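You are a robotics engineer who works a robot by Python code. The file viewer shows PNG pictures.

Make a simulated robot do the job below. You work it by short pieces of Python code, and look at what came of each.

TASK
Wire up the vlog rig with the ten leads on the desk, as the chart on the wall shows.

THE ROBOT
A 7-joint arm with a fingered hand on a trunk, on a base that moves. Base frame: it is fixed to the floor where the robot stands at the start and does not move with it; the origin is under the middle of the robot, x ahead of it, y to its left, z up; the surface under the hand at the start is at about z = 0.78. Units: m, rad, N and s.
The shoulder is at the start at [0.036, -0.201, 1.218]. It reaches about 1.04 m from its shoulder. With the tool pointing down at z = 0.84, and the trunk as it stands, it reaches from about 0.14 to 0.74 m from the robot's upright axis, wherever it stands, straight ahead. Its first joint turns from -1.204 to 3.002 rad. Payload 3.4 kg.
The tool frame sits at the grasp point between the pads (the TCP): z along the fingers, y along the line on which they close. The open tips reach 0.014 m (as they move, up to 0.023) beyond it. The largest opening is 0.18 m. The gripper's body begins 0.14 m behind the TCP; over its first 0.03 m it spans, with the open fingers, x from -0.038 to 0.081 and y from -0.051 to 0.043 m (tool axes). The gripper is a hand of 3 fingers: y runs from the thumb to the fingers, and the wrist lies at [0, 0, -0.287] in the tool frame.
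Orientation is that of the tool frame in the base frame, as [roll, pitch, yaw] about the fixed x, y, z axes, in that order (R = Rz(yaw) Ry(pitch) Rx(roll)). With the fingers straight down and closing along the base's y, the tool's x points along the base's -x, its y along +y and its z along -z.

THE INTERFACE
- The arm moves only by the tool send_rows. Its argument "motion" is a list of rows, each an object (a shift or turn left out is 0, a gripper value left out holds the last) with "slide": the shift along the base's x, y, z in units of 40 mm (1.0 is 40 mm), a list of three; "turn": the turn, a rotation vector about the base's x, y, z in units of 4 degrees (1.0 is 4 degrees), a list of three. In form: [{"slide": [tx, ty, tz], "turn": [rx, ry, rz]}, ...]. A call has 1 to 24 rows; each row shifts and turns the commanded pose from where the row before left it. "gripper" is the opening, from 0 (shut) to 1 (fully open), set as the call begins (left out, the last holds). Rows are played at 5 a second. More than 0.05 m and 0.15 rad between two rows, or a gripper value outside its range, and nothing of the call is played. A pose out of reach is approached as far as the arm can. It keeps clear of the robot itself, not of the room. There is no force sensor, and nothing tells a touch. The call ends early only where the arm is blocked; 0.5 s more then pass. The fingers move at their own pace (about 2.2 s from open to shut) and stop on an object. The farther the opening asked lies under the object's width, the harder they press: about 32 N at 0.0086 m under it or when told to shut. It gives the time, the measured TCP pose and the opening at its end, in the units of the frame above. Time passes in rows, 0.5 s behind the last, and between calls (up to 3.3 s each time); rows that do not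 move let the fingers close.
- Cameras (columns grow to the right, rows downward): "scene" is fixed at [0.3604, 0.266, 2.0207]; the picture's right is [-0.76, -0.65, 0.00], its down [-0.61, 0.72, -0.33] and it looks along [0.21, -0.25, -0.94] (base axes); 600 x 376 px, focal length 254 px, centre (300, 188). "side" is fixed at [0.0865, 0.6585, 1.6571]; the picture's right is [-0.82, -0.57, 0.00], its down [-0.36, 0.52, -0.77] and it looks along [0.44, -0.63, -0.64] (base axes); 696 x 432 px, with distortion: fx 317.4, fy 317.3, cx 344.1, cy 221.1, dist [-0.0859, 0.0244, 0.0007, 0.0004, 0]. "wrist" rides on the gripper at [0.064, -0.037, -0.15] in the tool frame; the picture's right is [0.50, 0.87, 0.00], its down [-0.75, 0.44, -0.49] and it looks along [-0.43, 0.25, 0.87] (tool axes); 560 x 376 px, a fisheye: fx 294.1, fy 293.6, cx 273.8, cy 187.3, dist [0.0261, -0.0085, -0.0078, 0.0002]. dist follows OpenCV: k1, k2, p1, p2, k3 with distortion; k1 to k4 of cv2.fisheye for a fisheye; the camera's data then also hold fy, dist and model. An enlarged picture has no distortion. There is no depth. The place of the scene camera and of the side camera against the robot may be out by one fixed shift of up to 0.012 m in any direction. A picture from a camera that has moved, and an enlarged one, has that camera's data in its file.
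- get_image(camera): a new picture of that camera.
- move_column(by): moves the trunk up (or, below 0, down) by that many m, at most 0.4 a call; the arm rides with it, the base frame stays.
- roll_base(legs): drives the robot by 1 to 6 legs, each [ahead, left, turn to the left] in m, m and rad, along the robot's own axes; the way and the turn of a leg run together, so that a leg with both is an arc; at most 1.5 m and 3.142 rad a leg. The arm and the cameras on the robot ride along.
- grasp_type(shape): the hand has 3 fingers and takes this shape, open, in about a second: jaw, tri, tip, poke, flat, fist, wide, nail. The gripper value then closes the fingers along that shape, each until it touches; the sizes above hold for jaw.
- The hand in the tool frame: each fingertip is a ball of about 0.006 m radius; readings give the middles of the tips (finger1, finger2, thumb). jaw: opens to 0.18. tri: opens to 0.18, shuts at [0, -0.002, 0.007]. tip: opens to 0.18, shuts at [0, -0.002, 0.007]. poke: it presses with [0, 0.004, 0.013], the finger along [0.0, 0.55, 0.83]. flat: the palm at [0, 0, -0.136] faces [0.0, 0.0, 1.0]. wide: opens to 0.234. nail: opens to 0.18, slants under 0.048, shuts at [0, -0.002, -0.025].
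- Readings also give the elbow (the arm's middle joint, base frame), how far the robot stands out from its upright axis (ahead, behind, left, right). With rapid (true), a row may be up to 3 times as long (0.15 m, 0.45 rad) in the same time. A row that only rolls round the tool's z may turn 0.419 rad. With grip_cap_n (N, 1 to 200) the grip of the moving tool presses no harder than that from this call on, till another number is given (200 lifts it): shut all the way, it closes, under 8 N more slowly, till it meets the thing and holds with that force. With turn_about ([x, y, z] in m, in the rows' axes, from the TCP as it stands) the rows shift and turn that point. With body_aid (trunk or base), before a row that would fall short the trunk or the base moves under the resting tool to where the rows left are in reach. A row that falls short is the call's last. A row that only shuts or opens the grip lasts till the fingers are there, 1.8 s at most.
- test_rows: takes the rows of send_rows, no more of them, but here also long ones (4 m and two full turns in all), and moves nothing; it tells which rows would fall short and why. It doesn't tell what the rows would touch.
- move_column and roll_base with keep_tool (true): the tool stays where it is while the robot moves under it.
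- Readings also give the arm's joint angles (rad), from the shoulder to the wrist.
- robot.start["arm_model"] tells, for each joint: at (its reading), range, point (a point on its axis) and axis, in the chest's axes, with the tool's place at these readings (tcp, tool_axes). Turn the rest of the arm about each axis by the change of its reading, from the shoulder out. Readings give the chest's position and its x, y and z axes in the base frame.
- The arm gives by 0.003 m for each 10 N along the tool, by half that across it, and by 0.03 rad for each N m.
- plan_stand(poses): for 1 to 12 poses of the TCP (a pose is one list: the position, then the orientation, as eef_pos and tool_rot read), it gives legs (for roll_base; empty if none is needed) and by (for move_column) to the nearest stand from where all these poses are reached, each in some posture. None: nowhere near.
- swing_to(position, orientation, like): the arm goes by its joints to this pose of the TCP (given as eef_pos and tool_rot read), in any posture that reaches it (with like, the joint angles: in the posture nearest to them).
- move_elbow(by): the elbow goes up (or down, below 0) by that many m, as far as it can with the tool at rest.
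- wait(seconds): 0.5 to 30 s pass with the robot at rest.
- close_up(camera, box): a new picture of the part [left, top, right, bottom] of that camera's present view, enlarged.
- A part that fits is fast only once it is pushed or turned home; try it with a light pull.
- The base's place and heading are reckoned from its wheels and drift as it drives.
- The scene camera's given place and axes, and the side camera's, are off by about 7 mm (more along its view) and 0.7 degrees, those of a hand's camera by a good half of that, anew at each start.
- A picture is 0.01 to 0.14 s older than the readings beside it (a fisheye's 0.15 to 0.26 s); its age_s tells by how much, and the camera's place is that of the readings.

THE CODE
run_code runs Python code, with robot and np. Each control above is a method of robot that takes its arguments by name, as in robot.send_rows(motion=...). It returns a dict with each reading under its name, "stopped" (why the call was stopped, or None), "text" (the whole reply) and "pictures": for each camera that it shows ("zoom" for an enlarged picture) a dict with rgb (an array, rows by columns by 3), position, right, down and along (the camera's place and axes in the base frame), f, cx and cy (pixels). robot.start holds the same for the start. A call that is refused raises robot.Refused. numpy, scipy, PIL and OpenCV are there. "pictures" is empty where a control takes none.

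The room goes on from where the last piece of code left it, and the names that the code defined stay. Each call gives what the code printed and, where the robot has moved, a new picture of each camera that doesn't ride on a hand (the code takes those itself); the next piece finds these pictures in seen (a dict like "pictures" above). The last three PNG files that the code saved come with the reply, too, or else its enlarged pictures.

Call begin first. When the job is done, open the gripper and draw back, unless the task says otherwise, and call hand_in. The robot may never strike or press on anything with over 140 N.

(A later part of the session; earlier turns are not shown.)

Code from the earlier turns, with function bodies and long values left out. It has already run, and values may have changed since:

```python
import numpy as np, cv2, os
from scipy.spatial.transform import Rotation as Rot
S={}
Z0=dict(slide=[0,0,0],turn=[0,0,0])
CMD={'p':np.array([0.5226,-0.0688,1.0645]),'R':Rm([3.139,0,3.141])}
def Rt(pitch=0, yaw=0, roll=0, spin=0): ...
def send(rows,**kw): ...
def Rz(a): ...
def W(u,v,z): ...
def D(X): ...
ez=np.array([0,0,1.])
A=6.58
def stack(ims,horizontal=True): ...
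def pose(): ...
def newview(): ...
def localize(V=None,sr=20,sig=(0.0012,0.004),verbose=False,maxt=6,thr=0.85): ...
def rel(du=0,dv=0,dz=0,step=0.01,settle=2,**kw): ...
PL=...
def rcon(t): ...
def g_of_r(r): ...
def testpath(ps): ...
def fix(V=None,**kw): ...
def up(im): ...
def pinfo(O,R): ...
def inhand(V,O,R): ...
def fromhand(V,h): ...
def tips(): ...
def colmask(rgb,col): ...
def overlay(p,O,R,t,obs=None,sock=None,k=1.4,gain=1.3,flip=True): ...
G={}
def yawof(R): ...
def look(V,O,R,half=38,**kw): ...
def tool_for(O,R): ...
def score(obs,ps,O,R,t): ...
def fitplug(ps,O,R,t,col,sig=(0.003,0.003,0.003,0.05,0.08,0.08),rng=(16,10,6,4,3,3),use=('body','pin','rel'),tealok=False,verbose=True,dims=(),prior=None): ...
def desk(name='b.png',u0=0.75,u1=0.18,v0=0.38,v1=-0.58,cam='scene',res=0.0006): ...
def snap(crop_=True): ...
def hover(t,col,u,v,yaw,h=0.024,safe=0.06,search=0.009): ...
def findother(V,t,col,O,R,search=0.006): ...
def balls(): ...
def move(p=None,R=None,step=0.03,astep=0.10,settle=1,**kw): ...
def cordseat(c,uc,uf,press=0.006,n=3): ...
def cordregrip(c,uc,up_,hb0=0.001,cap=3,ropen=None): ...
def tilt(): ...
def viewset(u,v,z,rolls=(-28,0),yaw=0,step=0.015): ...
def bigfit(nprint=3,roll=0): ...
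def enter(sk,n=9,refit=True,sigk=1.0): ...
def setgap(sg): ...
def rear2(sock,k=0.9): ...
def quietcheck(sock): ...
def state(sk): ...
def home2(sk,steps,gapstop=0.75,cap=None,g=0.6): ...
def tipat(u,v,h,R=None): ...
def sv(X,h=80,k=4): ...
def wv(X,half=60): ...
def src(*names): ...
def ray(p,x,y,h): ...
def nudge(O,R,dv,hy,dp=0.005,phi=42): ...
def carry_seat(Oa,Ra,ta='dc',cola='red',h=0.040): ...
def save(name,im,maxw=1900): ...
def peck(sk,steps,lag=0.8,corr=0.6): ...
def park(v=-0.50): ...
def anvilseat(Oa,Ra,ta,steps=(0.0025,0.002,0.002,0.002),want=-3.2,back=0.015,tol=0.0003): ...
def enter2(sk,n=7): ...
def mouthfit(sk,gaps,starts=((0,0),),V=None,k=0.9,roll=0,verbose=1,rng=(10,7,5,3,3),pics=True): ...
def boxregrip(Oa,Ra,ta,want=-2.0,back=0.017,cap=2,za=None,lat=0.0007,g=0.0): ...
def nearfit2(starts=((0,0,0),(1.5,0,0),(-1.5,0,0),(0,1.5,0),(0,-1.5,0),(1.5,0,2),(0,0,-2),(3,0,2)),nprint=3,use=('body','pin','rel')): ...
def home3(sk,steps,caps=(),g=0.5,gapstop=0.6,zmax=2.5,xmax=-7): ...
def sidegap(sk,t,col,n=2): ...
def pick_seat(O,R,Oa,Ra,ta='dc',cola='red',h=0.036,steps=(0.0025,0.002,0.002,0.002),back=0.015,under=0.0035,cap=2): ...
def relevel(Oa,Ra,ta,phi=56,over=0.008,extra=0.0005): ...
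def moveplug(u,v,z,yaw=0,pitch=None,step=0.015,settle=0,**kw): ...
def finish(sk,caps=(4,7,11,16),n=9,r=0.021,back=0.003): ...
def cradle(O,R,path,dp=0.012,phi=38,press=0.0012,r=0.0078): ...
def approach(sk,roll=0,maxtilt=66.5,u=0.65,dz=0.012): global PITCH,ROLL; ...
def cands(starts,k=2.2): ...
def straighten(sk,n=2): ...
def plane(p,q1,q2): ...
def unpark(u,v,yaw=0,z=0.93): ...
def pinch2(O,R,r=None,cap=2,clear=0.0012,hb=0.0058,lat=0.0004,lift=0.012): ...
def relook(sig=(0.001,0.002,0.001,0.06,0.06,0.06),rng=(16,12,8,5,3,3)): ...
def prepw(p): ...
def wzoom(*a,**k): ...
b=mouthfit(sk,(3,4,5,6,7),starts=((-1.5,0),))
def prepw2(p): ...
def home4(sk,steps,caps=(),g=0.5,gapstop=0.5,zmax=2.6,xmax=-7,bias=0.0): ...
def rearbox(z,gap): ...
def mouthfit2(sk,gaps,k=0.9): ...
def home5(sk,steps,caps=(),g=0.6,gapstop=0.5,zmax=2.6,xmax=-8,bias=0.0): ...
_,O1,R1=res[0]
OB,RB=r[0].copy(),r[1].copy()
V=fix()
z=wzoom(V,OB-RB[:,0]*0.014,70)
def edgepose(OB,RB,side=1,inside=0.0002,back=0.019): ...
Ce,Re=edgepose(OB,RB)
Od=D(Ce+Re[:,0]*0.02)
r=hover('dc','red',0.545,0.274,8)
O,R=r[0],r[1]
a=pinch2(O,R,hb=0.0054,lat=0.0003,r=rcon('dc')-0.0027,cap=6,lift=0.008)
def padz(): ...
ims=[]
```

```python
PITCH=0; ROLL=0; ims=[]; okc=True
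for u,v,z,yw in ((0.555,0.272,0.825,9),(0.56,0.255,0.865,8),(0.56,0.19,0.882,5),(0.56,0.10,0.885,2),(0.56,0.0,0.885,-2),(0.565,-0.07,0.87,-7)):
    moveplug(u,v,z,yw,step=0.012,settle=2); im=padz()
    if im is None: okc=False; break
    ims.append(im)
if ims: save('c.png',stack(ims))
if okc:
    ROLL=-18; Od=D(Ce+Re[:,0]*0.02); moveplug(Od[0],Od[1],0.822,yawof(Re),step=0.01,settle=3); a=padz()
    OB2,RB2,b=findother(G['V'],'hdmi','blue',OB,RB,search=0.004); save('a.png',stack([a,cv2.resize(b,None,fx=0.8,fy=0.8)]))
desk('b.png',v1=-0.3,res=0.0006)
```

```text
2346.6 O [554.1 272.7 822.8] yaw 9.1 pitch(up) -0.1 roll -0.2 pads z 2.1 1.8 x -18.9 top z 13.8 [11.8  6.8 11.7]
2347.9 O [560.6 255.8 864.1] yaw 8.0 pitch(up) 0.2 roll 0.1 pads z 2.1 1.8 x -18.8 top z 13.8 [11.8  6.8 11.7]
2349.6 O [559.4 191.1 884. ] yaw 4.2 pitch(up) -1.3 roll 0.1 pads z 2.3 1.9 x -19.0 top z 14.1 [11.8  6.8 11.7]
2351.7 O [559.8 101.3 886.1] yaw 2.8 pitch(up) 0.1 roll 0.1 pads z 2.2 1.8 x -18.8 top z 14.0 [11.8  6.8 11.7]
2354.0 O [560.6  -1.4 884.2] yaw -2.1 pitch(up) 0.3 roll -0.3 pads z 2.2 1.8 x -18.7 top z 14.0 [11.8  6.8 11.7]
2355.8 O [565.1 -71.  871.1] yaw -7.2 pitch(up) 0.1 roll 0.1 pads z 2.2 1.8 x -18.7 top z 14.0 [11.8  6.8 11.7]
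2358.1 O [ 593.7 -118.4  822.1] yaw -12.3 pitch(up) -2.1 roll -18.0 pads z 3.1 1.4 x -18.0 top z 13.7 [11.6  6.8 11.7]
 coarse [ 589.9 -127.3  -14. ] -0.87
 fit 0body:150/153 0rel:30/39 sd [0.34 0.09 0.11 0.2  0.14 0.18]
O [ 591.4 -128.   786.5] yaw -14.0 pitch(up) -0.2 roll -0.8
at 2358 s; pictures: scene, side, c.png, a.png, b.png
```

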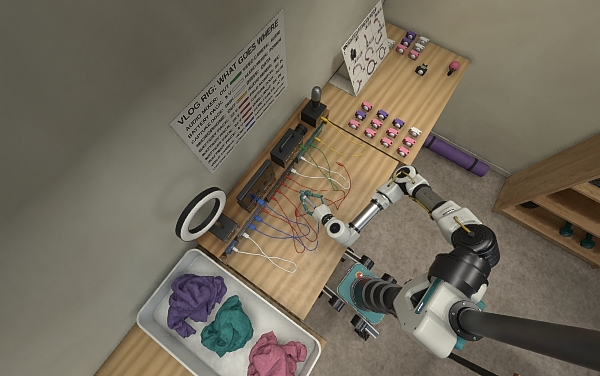

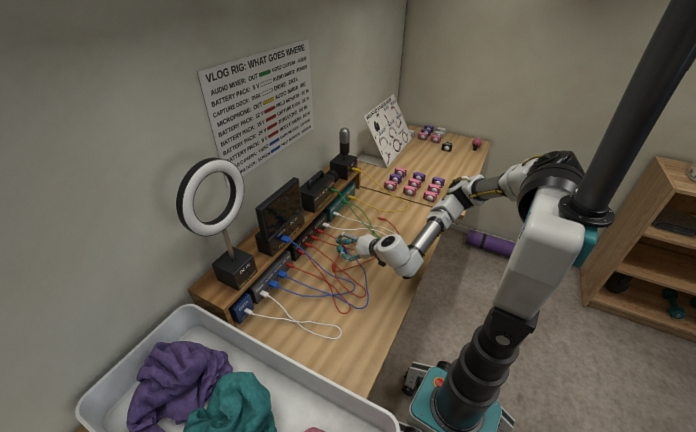

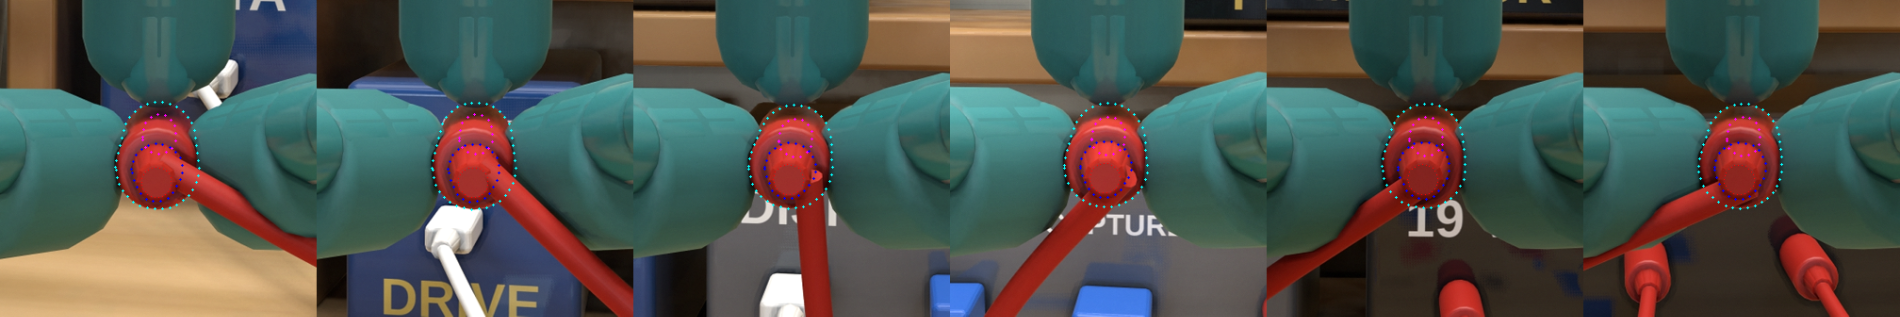

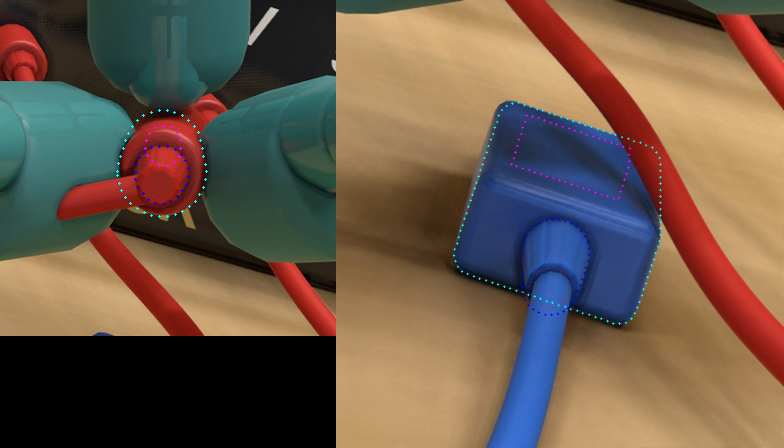

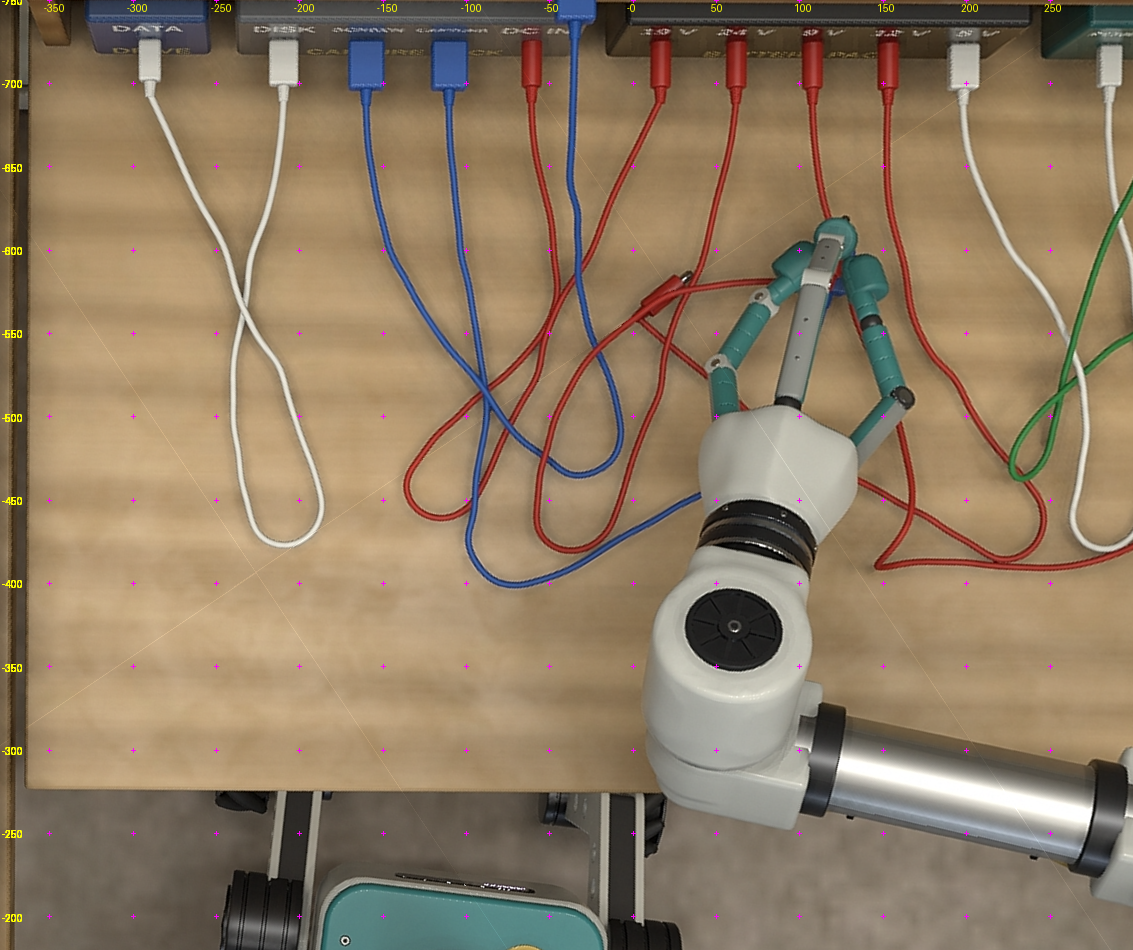

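```python
def edgeseat(Ce,Re,ztop,roll,steps=(0.002,0.002,0.0015,0.0015,0.001),want=-2.4,cap=2,r=None):
    global ROLL
    ROLL=roll; m=PL['dc']; yaw=yawof(Re); a=Re[:,0]; nrm=Re[:,1]; z=ztop+m['h']/2; Od=D(Ce+a*m['dp'])
    moveplug(Od[0],Od[1],z+0.006,yaw,step=0.006,settle=3); fix(maxt=3)
    moveplug(Od[0],Od[1],z+0.0018,yaw,step=0.003,settle=3)
    for i in range(5):
        V=fix(maxt=3); O,R=fromhand(V,G['H']); P_=O-R[:,0]*m['dp']; e=(P_-Ce)@nrm; print('  off edge %.2f  h %.2f'%(e*1000,(P_[2]-z)*1000))
        if abs(e)<0.0004 or i==4: break
        move(CMD['p']-nrm*e*0.8,CMD['R'],settle=2)
    ims=[snap()]; rel(dz=-(P_[2]-z)-0.0003,step=0.001,settle=2)
    send([Z0]*2,gripper=g_of_r(r or rcon('dc')-0.0031),grip_cap_n=cap); ims.append(snap()); padz()
    dn=-ez*np.cos(np.radians(roll/2))+nrm*np.sin(np.radians(roll/2))
    for dz in steps:
        move(CMD['p']+dn*dz,CMD['R'],step=0.001,settle=2); p0=CMD['p'].copy(); R0=CMD['R'].copy()
        O_,R_=G['O'].copy(),G['R'].copy(); V=localize(maxt=3); G['H']=inhand(V,O_,R_); im=padz(); CMD['p'],CMD['R']=p0,R0
        if im is None: break
        ims.append(snap()); b=((np.array(S['fingertips'])-G['H'][0])@G['H'][1]*1000)
        if b[[0,2],2].mean()<want or (G['O']-G['R'][:,0]*m['dp'])[2]<z-0.0018: break
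    return stack(ims)
Ce,Re=edgepose(OB2,RB2,back=0.018,inside=0.0003)
save('a.png',edgeseat(Ce,Re,0.7866+0.0061,-18))
```

```text
off edge 0.18  h 1.56
2360.7 sides [11.6 11.7] top 6.8 z [7.4 4.3 6.7] 0.0127
2362.2 sides [11.  11.7] top 6.8 z [6.8 4.3 6.7] 0.0127
2362.2 O [ 594.2 -121.7  797.6] yaw -15.6 pitch(up) -2.1 roll -18.2 pads z 3.0 0.9 x -18.6 top z 13.4 [11.   6.8 11.7]
2363.2 O [ 594.1 -122.5  797.7] yaw -16.1 pitch(up) -2.0 roll -18.3 pads z 3.9 -0.5 x -18.2 top z 13.1 [10.5  8.4 13.4]
2363.2 sides [10.5 13.4] top 8.4 z [6.3 5.9 7.1] 0.0112
2364.2 O [ 594.  -123.   797.3] yaw -16.7 pitch(up) -2.9 roll -18.3 pads z 3.1 -1.3 x -18.5 top z 12.4 [ 9.3  8.4 13.4]
2364.2 sides [ 9.3 13.4] top 8.4 z [6.2 5.9 7.1] 0.0112
2365.1 O [ 593.9 -123.2  797.5] yaw -16.8 pitch(up) -2.5 roll -18.3 pads z 2.3 -2.1 x -18.3 top z 12.4 [ 9.3  9.3 13.4]
2365.1 sides [ 9.3 13.4] top 9.3 z [6.2 5.8 7.1] 0.0115
2366.3 O [ 593.9 -123.1  797.5] yaw -16.9 pitch(up) -2.3 roll -18.3 pads z 2.2 -2.2 x -18.0 top z 12.3 [ 9.3  9.3 13.4]
2366.3 sides [ 9.3 13.4] top 9.3 z [6.2 5.8 7.1] 0.0115
2366.9 O [ 593.7 -123.1  797.5] yaw -16.8 pitch(up) -2.4 roll -18.3 pads z 2.3 -2.6 x -17.8 top z 12.3 [ 9.3  9.3 12.4]
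2366.9 sides [ 9.3 12.4] top 9.3 z [6.2 5.8 7.3] 0.0116
at 2367 s; pictures: scene, side, a.png
```

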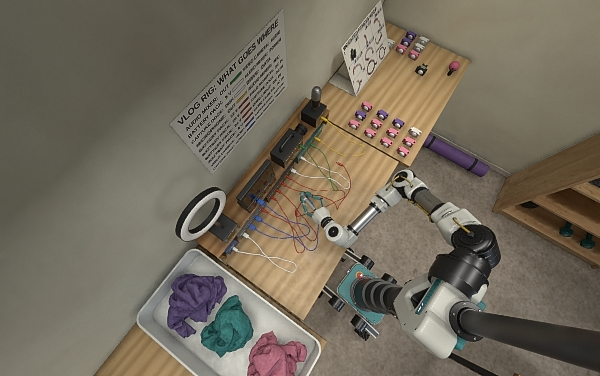

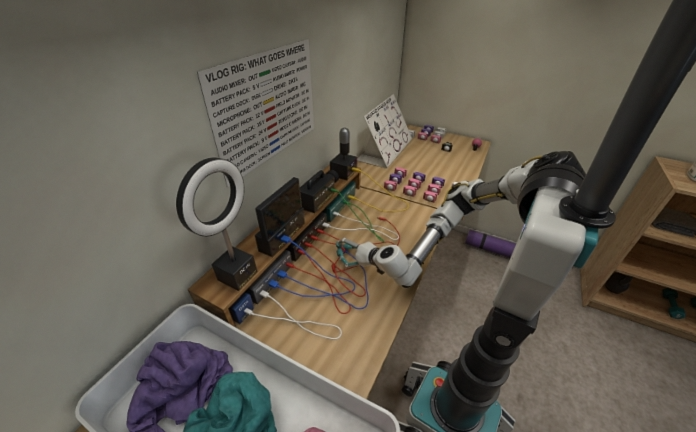

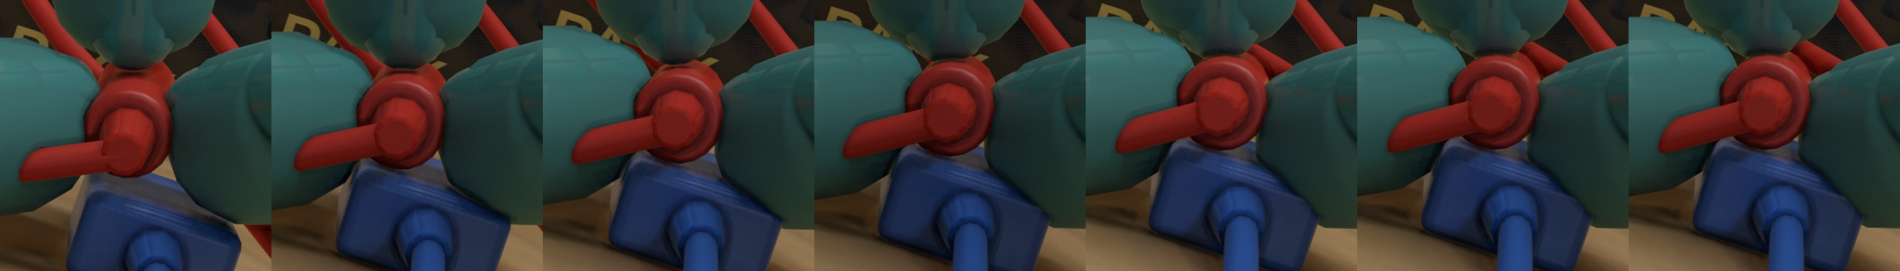

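```python
rel(dz=0.006,step=0.0015,settle=3); padz(); V=G['V']
OB3,RB3,b=findother(V,'hdmi','blue',OB2,RB2,search=0.003)
def edgeseat2(Ce,Re,ztop,roll,steps=(0.002,0.0015,0.0015,0.001,0.001),want=-2.2):
    global ROLL
    ROLL=roll; m=PL['dc']; yaw=yawof(Re); a=Re[:,0]; nrm=Re[:,1]; z=ztop+m['h']/2; Od=D(Ce+a*m['dp'])
    moveplug(Od[0],Od[1],z+0.0015,yaw,step=0.003,settle=3)
    for i in range(5):
        V=fix(maxt=3); O,R=fromhand(V,G['H']); P_=O-R[:,0]*m['dp']; e=(P_-Ce)@nrm; print('  off edge %.2f  h %.2f'%(e*1000,(P_[2]-z)*1000))
        if abs(e)<0.0004 or i==4: break
        move(CMD['p']-nrm*e*0.8,CMD['R'],settle=2)
    ims=[snap()]; rel(dz=-(P_[2]-z),step=0.001,settle=2); padz()
    for dz in steps:
        e=float(np.clip((G['O']-G['R'][:,0]*m['dp']-Ce)@nrm,-0.001,0.001)); print('  e %.2f'%(e*1000))
        move(CMD['p']-ez*dz-nrm*e*0.5,CMD['R'],step=0.001,settle=2); p0=CMD['p'].copy(); R0=CMD['R'].copy()
        O_,R_=G['O'].copy(),G['R'].copy(); V=localize(maxt=3); G['H']=inhand(V,O_,R_); im=padz(); CMD['p'],CMD['R']=p0,R0
        if im is None: break
        ims.append(snap()); b=((np.array(S['fingertips'])-G['H'][0])@G['H'][1]*1000)
        if b[[0,2],2].mean()<want or (G['O']-G['R'][:,0]*m['dp'])[2]<z-0.002: break
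    return stack(ims)
Ce,Re=edgepose(OB3,RB3,back=0.018,inside=-0.0005); save('b.png',b)
save('a.png',edgeseat2(Ce,Re,0.7866+0.0061,-20))
```

```text
2368.4 O [ 593.6 -123.9  797.8] yaw -18.8 pitch(up) -1.9 roll -18.3 pads z 2.1 -1.2 x -18.7 top z 11.8 [ 9.7  7.8 12.6]
 coarse [ 588.9 -127.   -14.9] -0.71
 fit 0body:83/92 0rel:24/26 sd [0.45 0.12 0.11 0.23 0.25 0.18]
O [ 591.2 -127.8  786.6] yaw -14.7 pitch(up) -0.3 roll -0.6
  off edge 0.31  h 0.74
2369.5 sides [ 9.7 11.8] top 7.8 z [6.3 6.2 7.6] 0.0113
2370.2 O [ 594.9 -118.   798.7] yaw -11.0 pitch(up) 0.2 roll -20.0 pads z 2.8 -0.3 x -18.0 top z 12.4 [ 9.7  7.8 11.8]
  e 0.28
2371.3 O [ 594.9 -117.8  798.2] yaw -11.8 pitch(up) -0.9 roll -20.0 pads z 2.2 -0.9 x -17.4 top z 12.0 [ 9.7  7.8 11.8]
2371.3 sides [ 9.7 11.8] top 7.8 z [6.3 6.2 7.6] 0.0113
  e 0.68
2372.2 O [ 594.7 -118.3  797.9] yaw -12.7 pitch(up) -1.6 roll -20.0 pads z 1.5 -1.6 x -17.2 top z 11.4 [ 9.7  7.8 11.8]
2372.2 sides [ 9.7 11.8] top 7.8 z [6.3 6.2 7.6] 0.0113
  e 0.57
2373.1 O [ 594.7 -118.6  798. ] yaw -12.8 pitch(up) -1.5 roll -20.0 pads z 3.3 -2.2 x -16.9 top z 12.1 [10.3  8.7 11.8]
2373.1 sides [10.3 11.8] top 8.7 z [6.  4.9 7.6] 0.0114
  e 0.21
2374.0 O [ 594.6 -118.9  798.1] yaw -13.0 pitch(up) -1.3 roll -20.0 pads z 2.8 -2.7 x -16.9 top z 11.6 [10.3  8.7 11.8]
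2374.0 sides [10.3 11.8] top 8.7 z [6.  4.9 7.6] 0.0112
  e 0.01
2374.9 O [ 594.5 -118.8  798.1] yaw -13.1 pitch(up) -1.3 roll -20.0 pads z 2.7 -2.8 x -16.7 top z 11.4 [10.3  8.7 11.8]
2374.9 sides [10.3 11.8] top 8.7 z [6.  4.9 7.6] 0.0112
at 2375 s; pictures: scene, side, b.png, a.png
```

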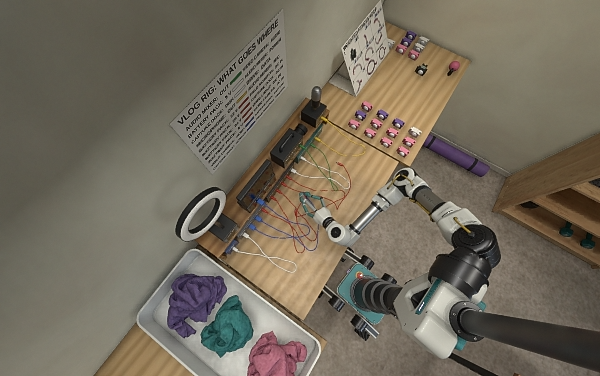

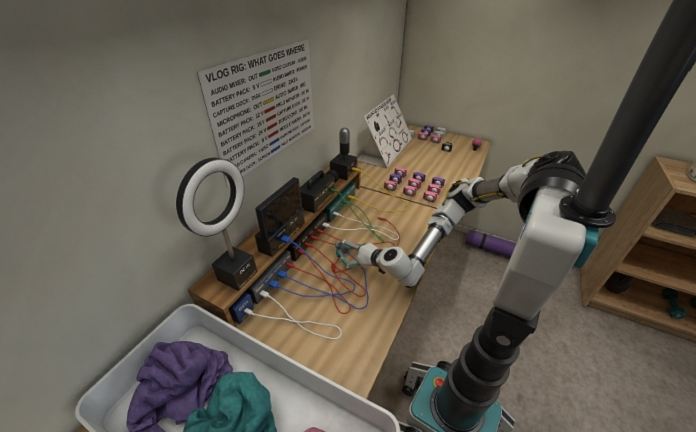

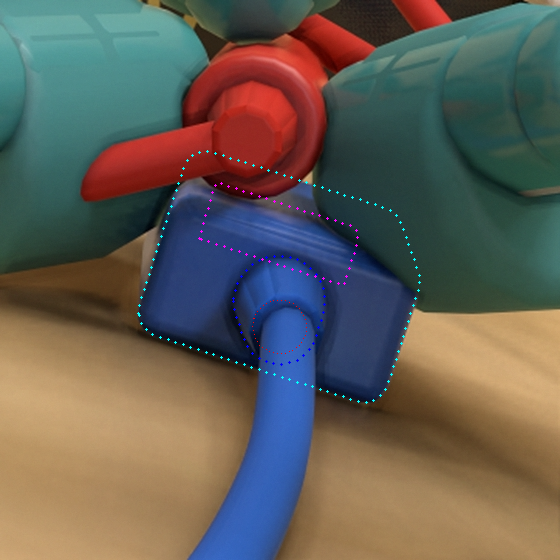

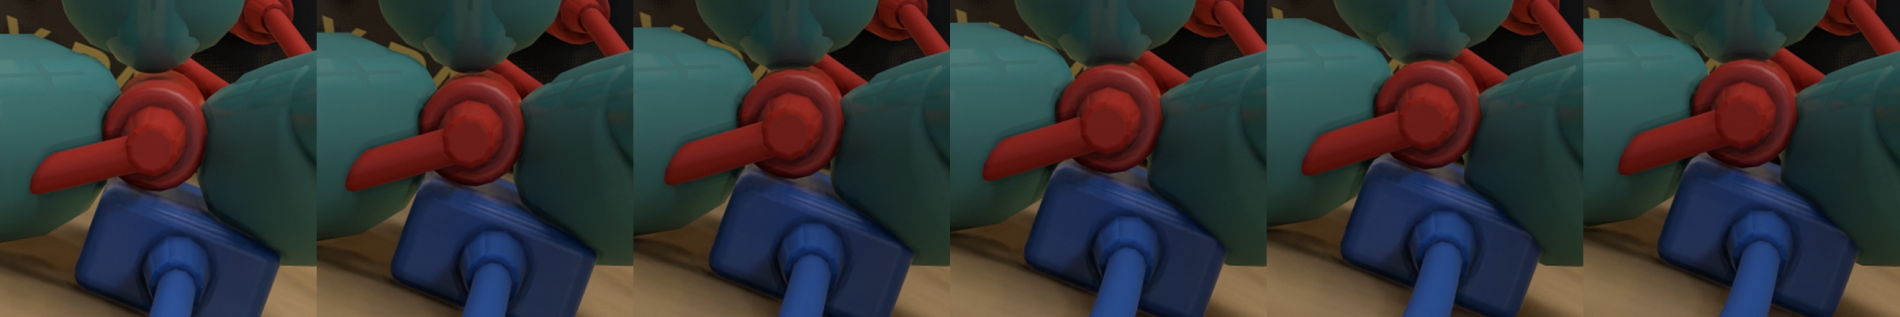

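```python
rel(dz=0.007,step=0.0015,settle=3); padz(); print(tilt())
V=G['V']; OB3,RB3,b=findother(V,'hdmi','blue',OB3,RB3,search=0.002)
Ce,Re=edgepose(OB3,RB3,back=0.018,inside=-0.0004); PITCH=-3
save('a.png',edgeseat2(Ce,Re,0.7866+0.0061,-12,want=-2.0)); z=robot.close_up(camera='side',box=[325,228,375,272]); save('b.png',z['pictures']['zoom']['rgb'])
```

```text
2376.6 O [ 594.3 -118.9  798.8] yaw -12.8 pitch(up) 0.2 roll -20.0 pads z 2.1 -1.5 x -17.3 top z 11.9 [11.1  8.5 11.8]
61.48462989353626
 coarse [ 589.5 -125.1  -14.1] -0.74
 fit 0body:90/93 0rel:8/18 sd [0.39 0.15 0.09 0.4  0.27 0.21]
O [ 590.5 -127.3  786.7] yaw -18.1 pitch(up) -0.6 roll -0.9
  off edge -0.38  h 3.24
2378.1 sides [ 9.9 11.8] top 8.5 z [6.8 6.2 7.6] 0.0113
2379.4 O [ 595.3 -118.6  798.8] yaw -16.4 pitch(up) 0.1 roll -11.9 pads z 2.1 -0.9 x -17.2 top z 12.3 [ 9.9  8.5 11.8]
  e 0.39
2380.5 O [ 595.5 -118.6  798.8] yaw -16.6 pitch(up) 0.1 roll -11.9 pads z 1.7 -1.3 x -17.5 top z 11.8 [ 9.9  8.5 11.8]
2380.5 sides [ 9.9 11.8] top 8.5 z [6.8 6.2 7.6] 0.0113
  e 0.45
2381.4 O [ 595.8 -118.7  798.7] yaw -16.8 pitch(up) 0.1 roll -11.9 pads z 1.0 -1.6 x -17.5 top z 11.5 [11.7  8.5 11.8]
2381.4 sides [11.7 11.8] top 8.5 z [7.1 6.2 7.6] 0.0113
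  e 0.47
2382.4 O [ 595.9 -118.8  798.7] yaw -16.9 pitch(up) 0.1 roll -11.9 pads z 0.8 -1.8 x -17.6 top z 11.0 [11.7  8.2 11.8]
2382.4 sides [11.7 11.8] top 8.1 z [7.1 6.1 7.6] 0.0115
  e 0.48
2383.3 O [ 596.1 -118.6  798. ] yaw -16.3 pitch(up) -1.5 roll -11.9 pads z 0.9 -1.7 x -17.6 top z 11.2 [11.7  8.2 11.8]
2383.3 sides [11.7 11.8] top 8.1 z [7.1 6.1 7.6] 0.0116
  e 0.55
2384.2 O [ 596.1 -118.3  797.1] yaw -15.4 pitch(up) -3.5 roll -11.8 pads z 1.0 -0.4 x -17.6 top z 11.5 [11.7  8.2 10.8]
2384.2 sides [11.7 10.8] top 8.1 z [7.1 6.1 6.7] 0.0117
at 2384 s; pictures: scene, side, a.png, b.png
```

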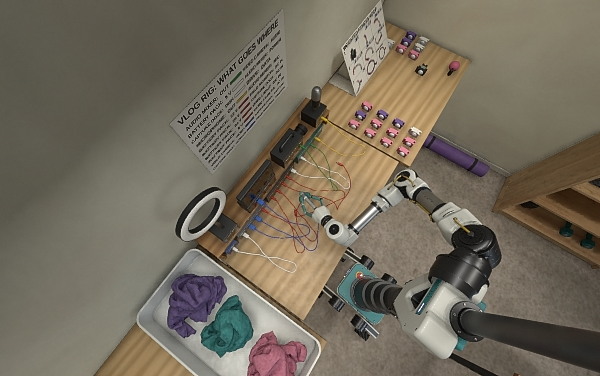

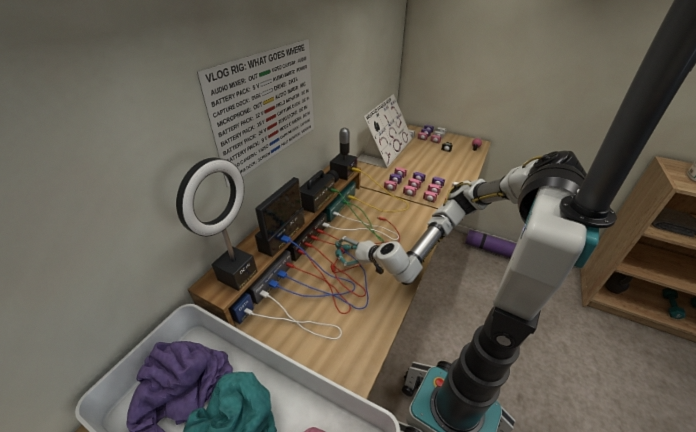

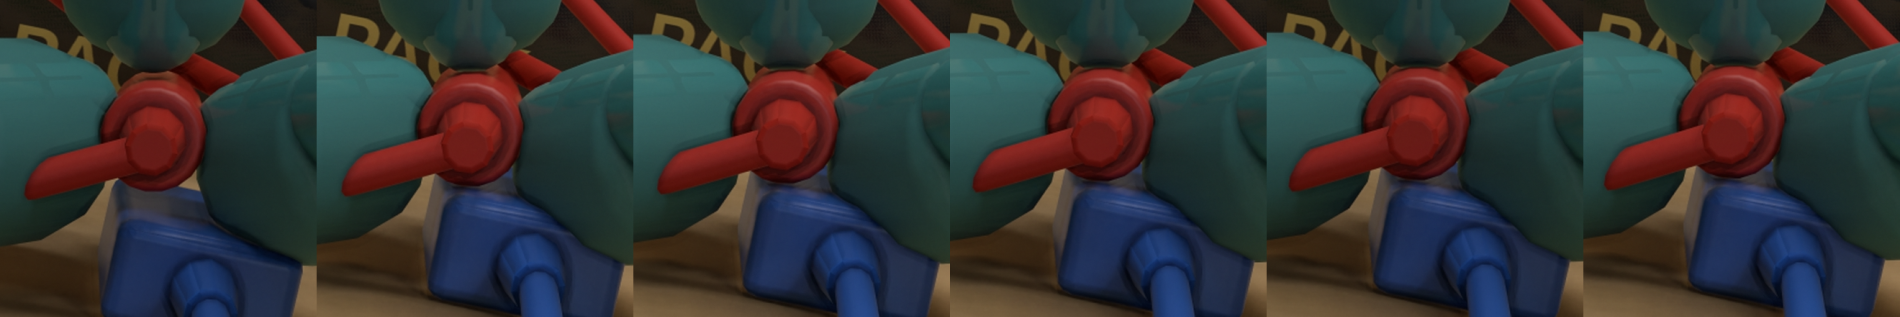

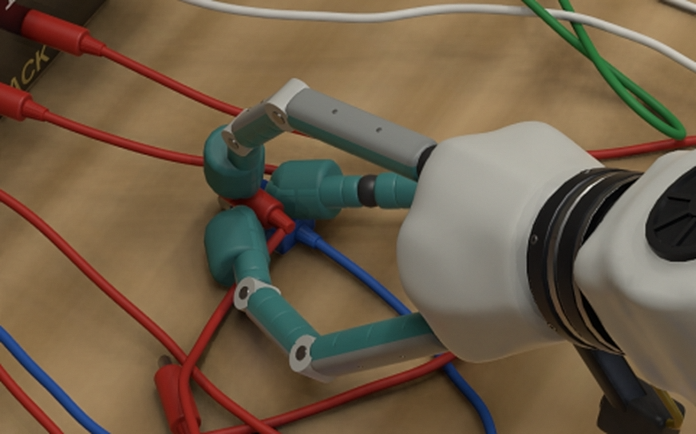

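```python
rel(dz=0.008,step=0.002,settle=2); padz(); rel(dz=0.012,step=0.004,settle=1)
ROLL=0; PITCH=-2; yb=-14.5; mB=PL['hdmi']
def cornerpose(OB,RB,side=1,d=0.0043):
    yb=yawof(RB); Rl=Rz(A+yb); Ap=OB-Rl[:,0]*mB['L']+Rl[:,1]*side*mB['w']/2; Rh=Rz(A+yb-45*side); return Ap+Rh[:,0]*d,Rh
Cc,Rh=cornerpose(OB2,RB2); Od=D(Cc+Rh[:,0]*0.0176); print(Od)
print(testpath([tool_for(W(Od[0],Od[1],0.822),Rh),tool_for(W(Od[0],Od[1],0.795),Rh)])[:80])
moveplug(Od[0],Od[1],0.822,yawof(Rh),step=0.008,settle=3); a=padz(); print(tilt())
OB3,RB3,b=findother(G['V'],'hdmi','blue',OB2,RB2,search=0.003); save('a.png',stack([a,cv2.resize(b,None,fx=0.8,fy=0.8)]))
z=robot.close_up(camera='side',box=[280,210,400,330]); save('b.png',z['pictures']['zoom']['rgb'])
```

```text
2385.5 O [ 595.8 -118.3  797. ] yaw -14.3 pitch(up) -6.6 roll -11.6 pads z 1.2 -1.2 x -17.8 top z 11.8 [11.7  8.2 12.2]
[ 0.5782 -0.1299  0.7865]
every row is in reach
fingertips at the last pose, as now bent (base frame): [[0
LOST
64.39671609525297
 coarse [ 588.4 -131.   -14. ] 0.0
Traceback (most recent call last):
  File "code81", line 4, in findother
    keep=dict(G); G.update(t=t,col=col); Od=D(O); out=locate(Od[0],Od[1],yawof(R),V=V,search=search); G.clear(); G.update(keep); return out
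                                                      ~~~~~~^^^^^^^^^^^^^^^^^^^^^^^^^^^^^^^^^^^^^^^^
  File "code58", line 7, in locate
    O,R,z2=look(V,O,R,sig=(0.004,0.003,0.0004,0.02,0.02,0.1),rng=(16,10,6,4,3,3)); print(pinfo(O,R)); G['O'],G['R']=O,R
           ~~~~^^^^^^^^^^^^^^^^^^^^^^^^^^^^^^^^^^^^^^^^^^^^^^^^^^^^^^^^^^^^^^^^^^
  File "code41", line 5, in look
    z=wzoom(V,O-R[:,0]*PL[G['t']]['L']*0.6,half); O1,R1,_=fitplug([z],O,R,G['t'],G['col'],**kw); return O1,R1,z
                                                          ~~~~~~~^^^^^^^^^^^^^^^^^^^^^^^^^^^^^^
  File "code49", line 51, in fitplug
    PR=prims(t); w0=np.concatenate([np.full(len(o[2]),o[7]) for o in obs]); k=6+nd
                    ~~~~~~~~~~~~~~^^^^^^^^^^^^^^^^^^^^^^^^^^^^^^^^^^^^^^^^
ValueError: need at least one array to concatenate
at 2390 s; pictures: scene, side, 10473_zoom.png, 10474_zoom.png, 10475_zoom.png
```

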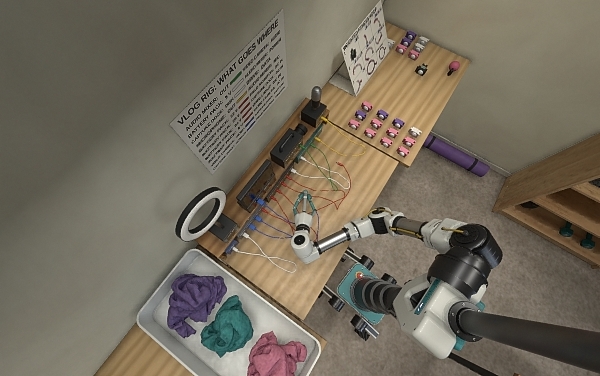

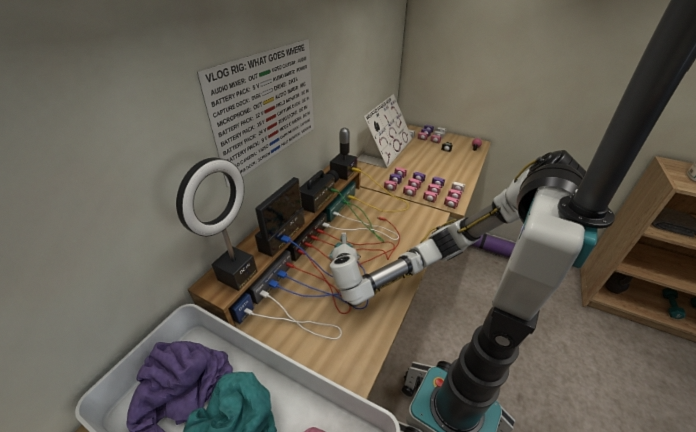

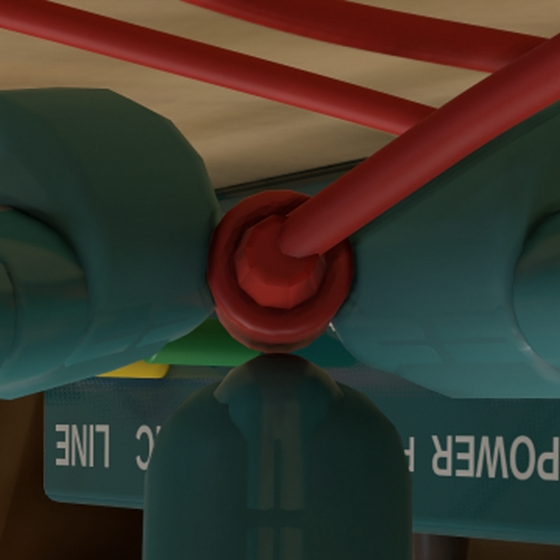

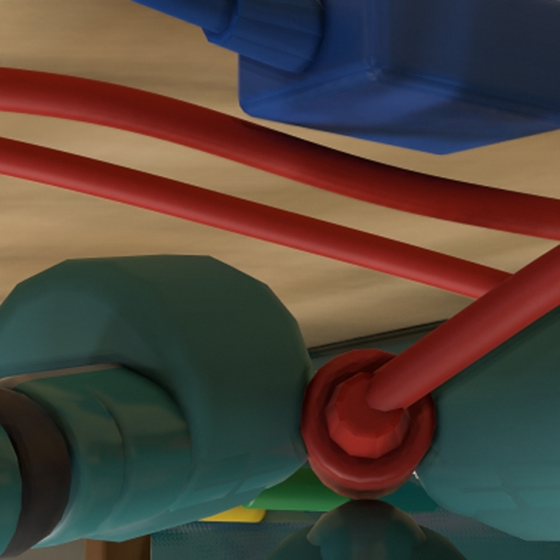

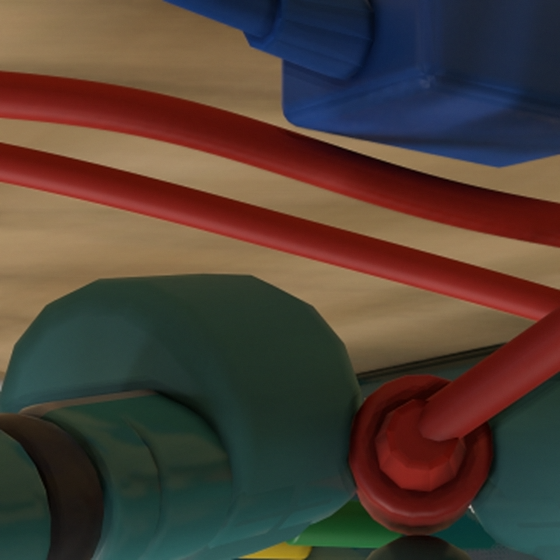

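```python
G.update(t='dc',col='red')
print('CMD',(D(CMD['p'])*1000).round(1),'rep',(D(pose()[0])*1000).round(1),np.degrees(Rot.from_matrix(CMD['R']@pose()[1].T).as_rotvec()).round(2))
V=localize(verbose=True); print(V['n'],(D(V['tp'])*1000).round(1)); O,R=fromhand(V,G['H']); print(pinfo(O,R)); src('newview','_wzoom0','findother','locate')
V2=newview(); O,R=fromhand(V2,G['H']); print(pinfo(O,R)); z=wzoom(V2,O-R[:,0]*0.018,33); z2=wzoom(V2,OB2-RB2[:,0]*0.014,60)
save('a.png',stack([overlay(z,O,R,'dc',k=1,gain=1.4),overlay(z2,OB2,RB2,'hdmi',k=1,gain=1.4)])); save('b.png',robot.get_image(camera='wrist')['pictures']['wrist']['rgb'][::-1,::-1])
```

```text
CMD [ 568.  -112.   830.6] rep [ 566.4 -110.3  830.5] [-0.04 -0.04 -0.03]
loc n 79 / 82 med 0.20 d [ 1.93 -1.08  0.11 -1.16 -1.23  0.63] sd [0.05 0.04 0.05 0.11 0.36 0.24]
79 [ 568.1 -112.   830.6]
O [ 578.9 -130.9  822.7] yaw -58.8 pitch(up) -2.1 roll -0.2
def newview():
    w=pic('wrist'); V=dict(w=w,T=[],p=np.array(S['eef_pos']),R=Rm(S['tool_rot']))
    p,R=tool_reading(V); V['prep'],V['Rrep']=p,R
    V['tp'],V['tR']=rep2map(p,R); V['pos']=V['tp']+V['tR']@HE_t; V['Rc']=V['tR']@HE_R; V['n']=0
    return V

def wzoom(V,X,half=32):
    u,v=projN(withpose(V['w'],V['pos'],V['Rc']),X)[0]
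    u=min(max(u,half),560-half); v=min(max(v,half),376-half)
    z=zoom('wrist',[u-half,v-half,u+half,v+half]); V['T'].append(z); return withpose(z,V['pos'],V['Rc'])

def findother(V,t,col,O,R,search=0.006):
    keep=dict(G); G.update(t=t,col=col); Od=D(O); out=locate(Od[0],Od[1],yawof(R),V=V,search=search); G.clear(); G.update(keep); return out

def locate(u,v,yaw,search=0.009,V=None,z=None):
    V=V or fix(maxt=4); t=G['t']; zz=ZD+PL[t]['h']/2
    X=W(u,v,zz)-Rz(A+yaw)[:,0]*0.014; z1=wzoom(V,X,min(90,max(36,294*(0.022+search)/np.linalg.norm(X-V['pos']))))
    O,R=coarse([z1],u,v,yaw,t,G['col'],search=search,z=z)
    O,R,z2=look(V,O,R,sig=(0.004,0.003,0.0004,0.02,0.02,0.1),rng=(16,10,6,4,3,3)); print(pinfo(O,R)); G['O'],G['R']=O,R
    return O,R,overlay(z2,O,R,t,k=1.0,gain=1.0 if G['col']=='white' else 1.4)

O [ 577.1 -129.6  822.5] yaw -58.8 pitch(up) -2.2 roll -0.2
at 2390 s; pictures: a.png, b.png
```

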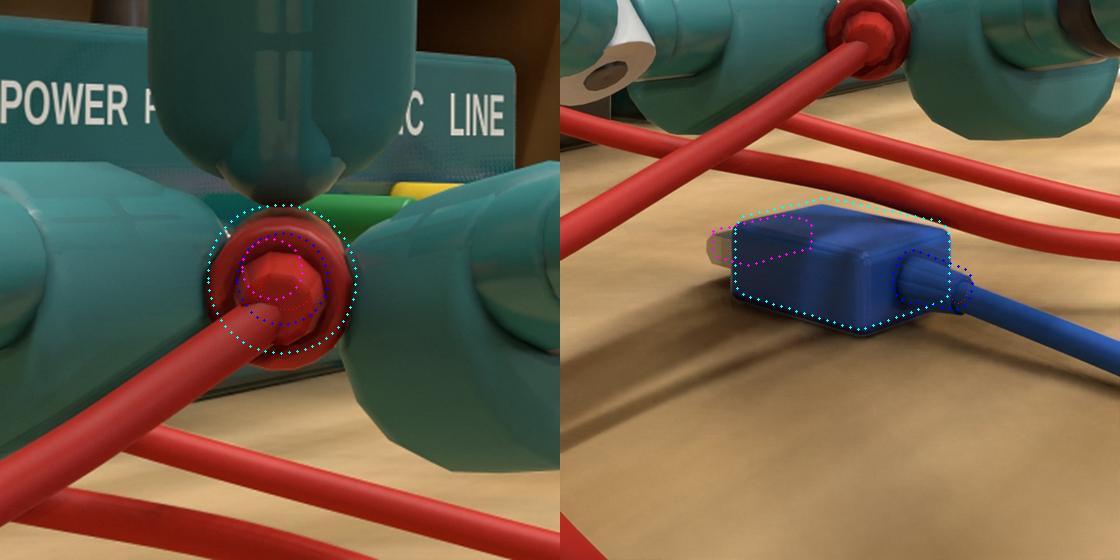

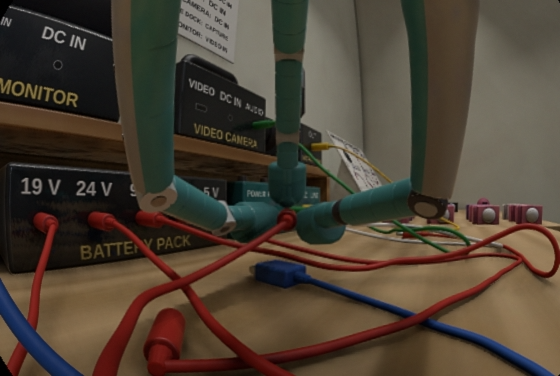

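```python
def padz(rng=(14,10,8,5,3,3),k=0.6):
    V=fix(maxt=3); G['V']=V; O,R=fromhand(V,G['H']); z=wzoom(V,O-R[:,0]*0.018,33); t=G['t']
    if colmask(z['rgb'][230:330,230:330],G['col']).mean()<0.3: print('LOST'); return None
    res=[]
    for dp_,dz in ((0,0),(2,-0.0008),(-2,0.0008),(3,0)):
        R_=R@Rot.from_euler('y',-dp_,degrees=True).as_matrix(); P_=O-R[:,0]*0.024+R[:,2]*dz
        for tk in (False,True):
            try:
                O1,R1,obs=fitplug([z],P_+R_[:,0]*0.024,R_,t,G['col'],sig=(0.0006,0.002,0.002,0.002,0.04,0.04),rng=rng,verbose=False,tealok=tk); res.append((score(obs,[z],O1,R1,t)*(0.7 if tk else 1),O1,R1))
            except Exception: pass
    if not res: print('no fit'); return up(z['rgb'])
    res.sort(key=lambda a:-a[0]); _,O1,R1=res[0]
    G['H']=inhand(V,O1,R1); G['O'],G['R']=O1,R1; b=((np.array(S['fingertips'])-G['H'][0])@G['H'][1]*1000); G['b']=b
    print('%.1f'%S['t'],pinfo(O1,R1),'pads z %.1f %.1f x %.1f top z %.1f'%(b[0,2],b[2,2],b[[0,2],0].mean(),b[1,2]),tips()); return overlay(z,O1,R1,t,k=k,gain=1.4)
a=padz(k=1); print(tilt())
OB3,RB3,b=findother(G['V'],'hdmi','blue',OB2,RB2,search=0.003); save('a.png',stack([a,b]))
```

```text
2390.0 O [ 578.5 -132.2  822.6] yaw -61.6 pitch(up) 1.1 roll -0.1 pads z 2.1 -0.2 x -19.2 top z 12.6 [11.   8.2 12.2]
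61.20026991832649
 coarse [ 590.9 -125.3  -14.2] -0.91
 fit 0body:214/241 0pin:30/33 sd [0.16 0.23 0.07 0.14 0.12 0.32]
O [ 592.3 -126.4  786.5] yaw -10.5 pitch(up) 0.2 roll 0.7
at 2390 s; pictures: a.png
```

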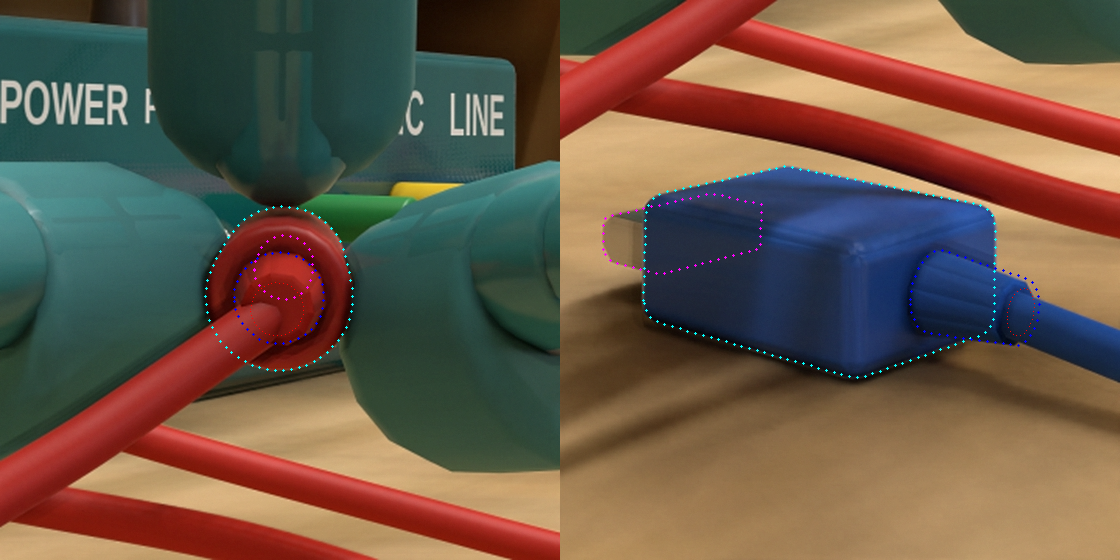

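```python
def cornerseat(OB,RB,side=1,d=0.0046,steps=(0.002,0.0015,0.0015,0.001,0.001),want=-2.0,hand=57):
    global ROLL,PITCH
    m=PL['dc']; ROLL=0; PITCH=hand-tilt(); Cc,Rh=cornerpose(OB,RB,side,d); a,nrm=Rh[:,0],Rh[:,1]; yaw=yawof(Rh); z=OB[2]+0.0061+m['h']/2
    px=-G['b'][[0,2],0].mean()/1000; Od=D(Cc+a*px); zf=z+px*np.sin(np.radians(PITCH))
    moveplug(Od[0],Od[1],zf+0.008,yaw,step=0.006,settle=3); fix(maxt=3); moveplug(Od[0],Od[1],zf+0.003,yaw,step=0.003,settle=3)
    def err():
        O,R=fromhand(G['V'],G['H']); P_=O-R[:,0]*px; return (P_-Cc)@a,(P_-Cc)@nrm,P_[2]-z
    for i in range(5):
        G['V']=fix(maxt=3); ea,en,h=err(); print('  ax %.2f lat %.2f h %.2f'%(ea*1000,en*1000,h*1000))
        if max(abs(ea)*0.7,abs(en))<0.00045 or i==4: break
        move(CMD['p']-(nrm*en+a*ea)*0.8,CMD['R'],settle=2)
    ims=[snap()]; rel(dz=-h,step=0.001,settle=2); padz()
    for dz in steps:
        ea,en,h=err(); print('  ax %.2f lat %.2f h %.2f'%(ea*1000,en*1000,h*1000))
        move(CMD['p']-ez*dz-nrm*float(np.clip(en,-0.001,0.001))*0.5,CMD['R'],step=0.001,settle=2); p0=CMD['p'].copy(); R0=CMD['R'].copy()
        O_,R_=G['O'].copy(),G['R'].copy(); V=localize(maxt=3); G['H']=inhand(V,O_,R_); im=padz(); CMD['p'],CMD['R']=p0,R0
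        if im is None: break
        ims.append(snap())
        if G['b'][[0,2],2].mean()<want or err()[2]<-0.002: break
    PITCH=0; return stack(ims)
save('a.png',cornerseat(OB3,RB3))
```

```text
ax 1.18 lat 0.16 h 2.97
  ax 0.23 lat -0.64 h 2.64
  ax -0.27 lat -0.28 h 2.32
2393.9 sides [11.  12.2] top 8.1 z [6.3 6.1 6.9] 0.0111
2395.0 O [ 579.8 -130.5  799.8] yaw -56.4 pitch(up) 0.9 roll -0.1 pads z 2.0 -0.2 x -19.4 top z 12.1 [11.   8.2 12.2]
  ax -0.54 lat -0.09 h 0.98
2396.1 O [ 579.6 -130.4  798.8] yaw -56.8 pitch(up) 0.5 roll -0.1 pads z 1.9 -0.8 x -18.2 top z 11.4 [11.8  8.2 12.2]
2396.1 sides [11.8 12.2] top 8.1 z [7.4 6.1 6.9] 0.0111
  ax -0.70 lat 0.00 h 0.16
2397.0 O [ 579.5 -130.4  798.8] yaw -57.0 pitch(up) 0.5 roll -0.1 pads z 1.6 -1.9 x -19.3 top z 11.8 [11.2  9.1 12.2]
2397.0 sides [11.2 12.2] top 9.1 z [5.6 5.1 6.9] 0.0112
  ax -0.72 lat -0.06 h 0.13
2397.9 O [ 579.6 -130.4  798.8] yaw -56.9 pitch(up) 0.6 roll -0.1 pads z 0.4 -2.8 x -18.2 top z 10.9 [10.9  9.1 12.2]
2397.9 sides [10.9 12.2] top 9.1 z [7.6 5.1 6.9] 0.0112
  ax -0.66 lat 0.02 h 0.14
2399.0 O [ 579.4 -130.6  798.8] yaw -57.3 pitch(up) 0.4 roll -0.1 pads z 0.4 -2.9 x -18.5 top z 10.9 [10.9  9.1 12.2]
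2399.0 sides [10.9 12.2] top 9.1 z [7.6 5.1 6.9] 0.0109
  ax -0.65 lat -0.13 h 0.11
2400.2 O [ 579.5 -130.6  798.8] yaw -57.4 pitch(up) 0.5 roll -0.1 pads z 0.2 -2.7 x -18.1 top z 10.8 [10.9  9.9 11.5]
2400.2 sides [10.9 11.5] top 9.9 z [7.6 6.  7.4] 0.0097
at 2400 s; pictures: scene, side, a.png
```

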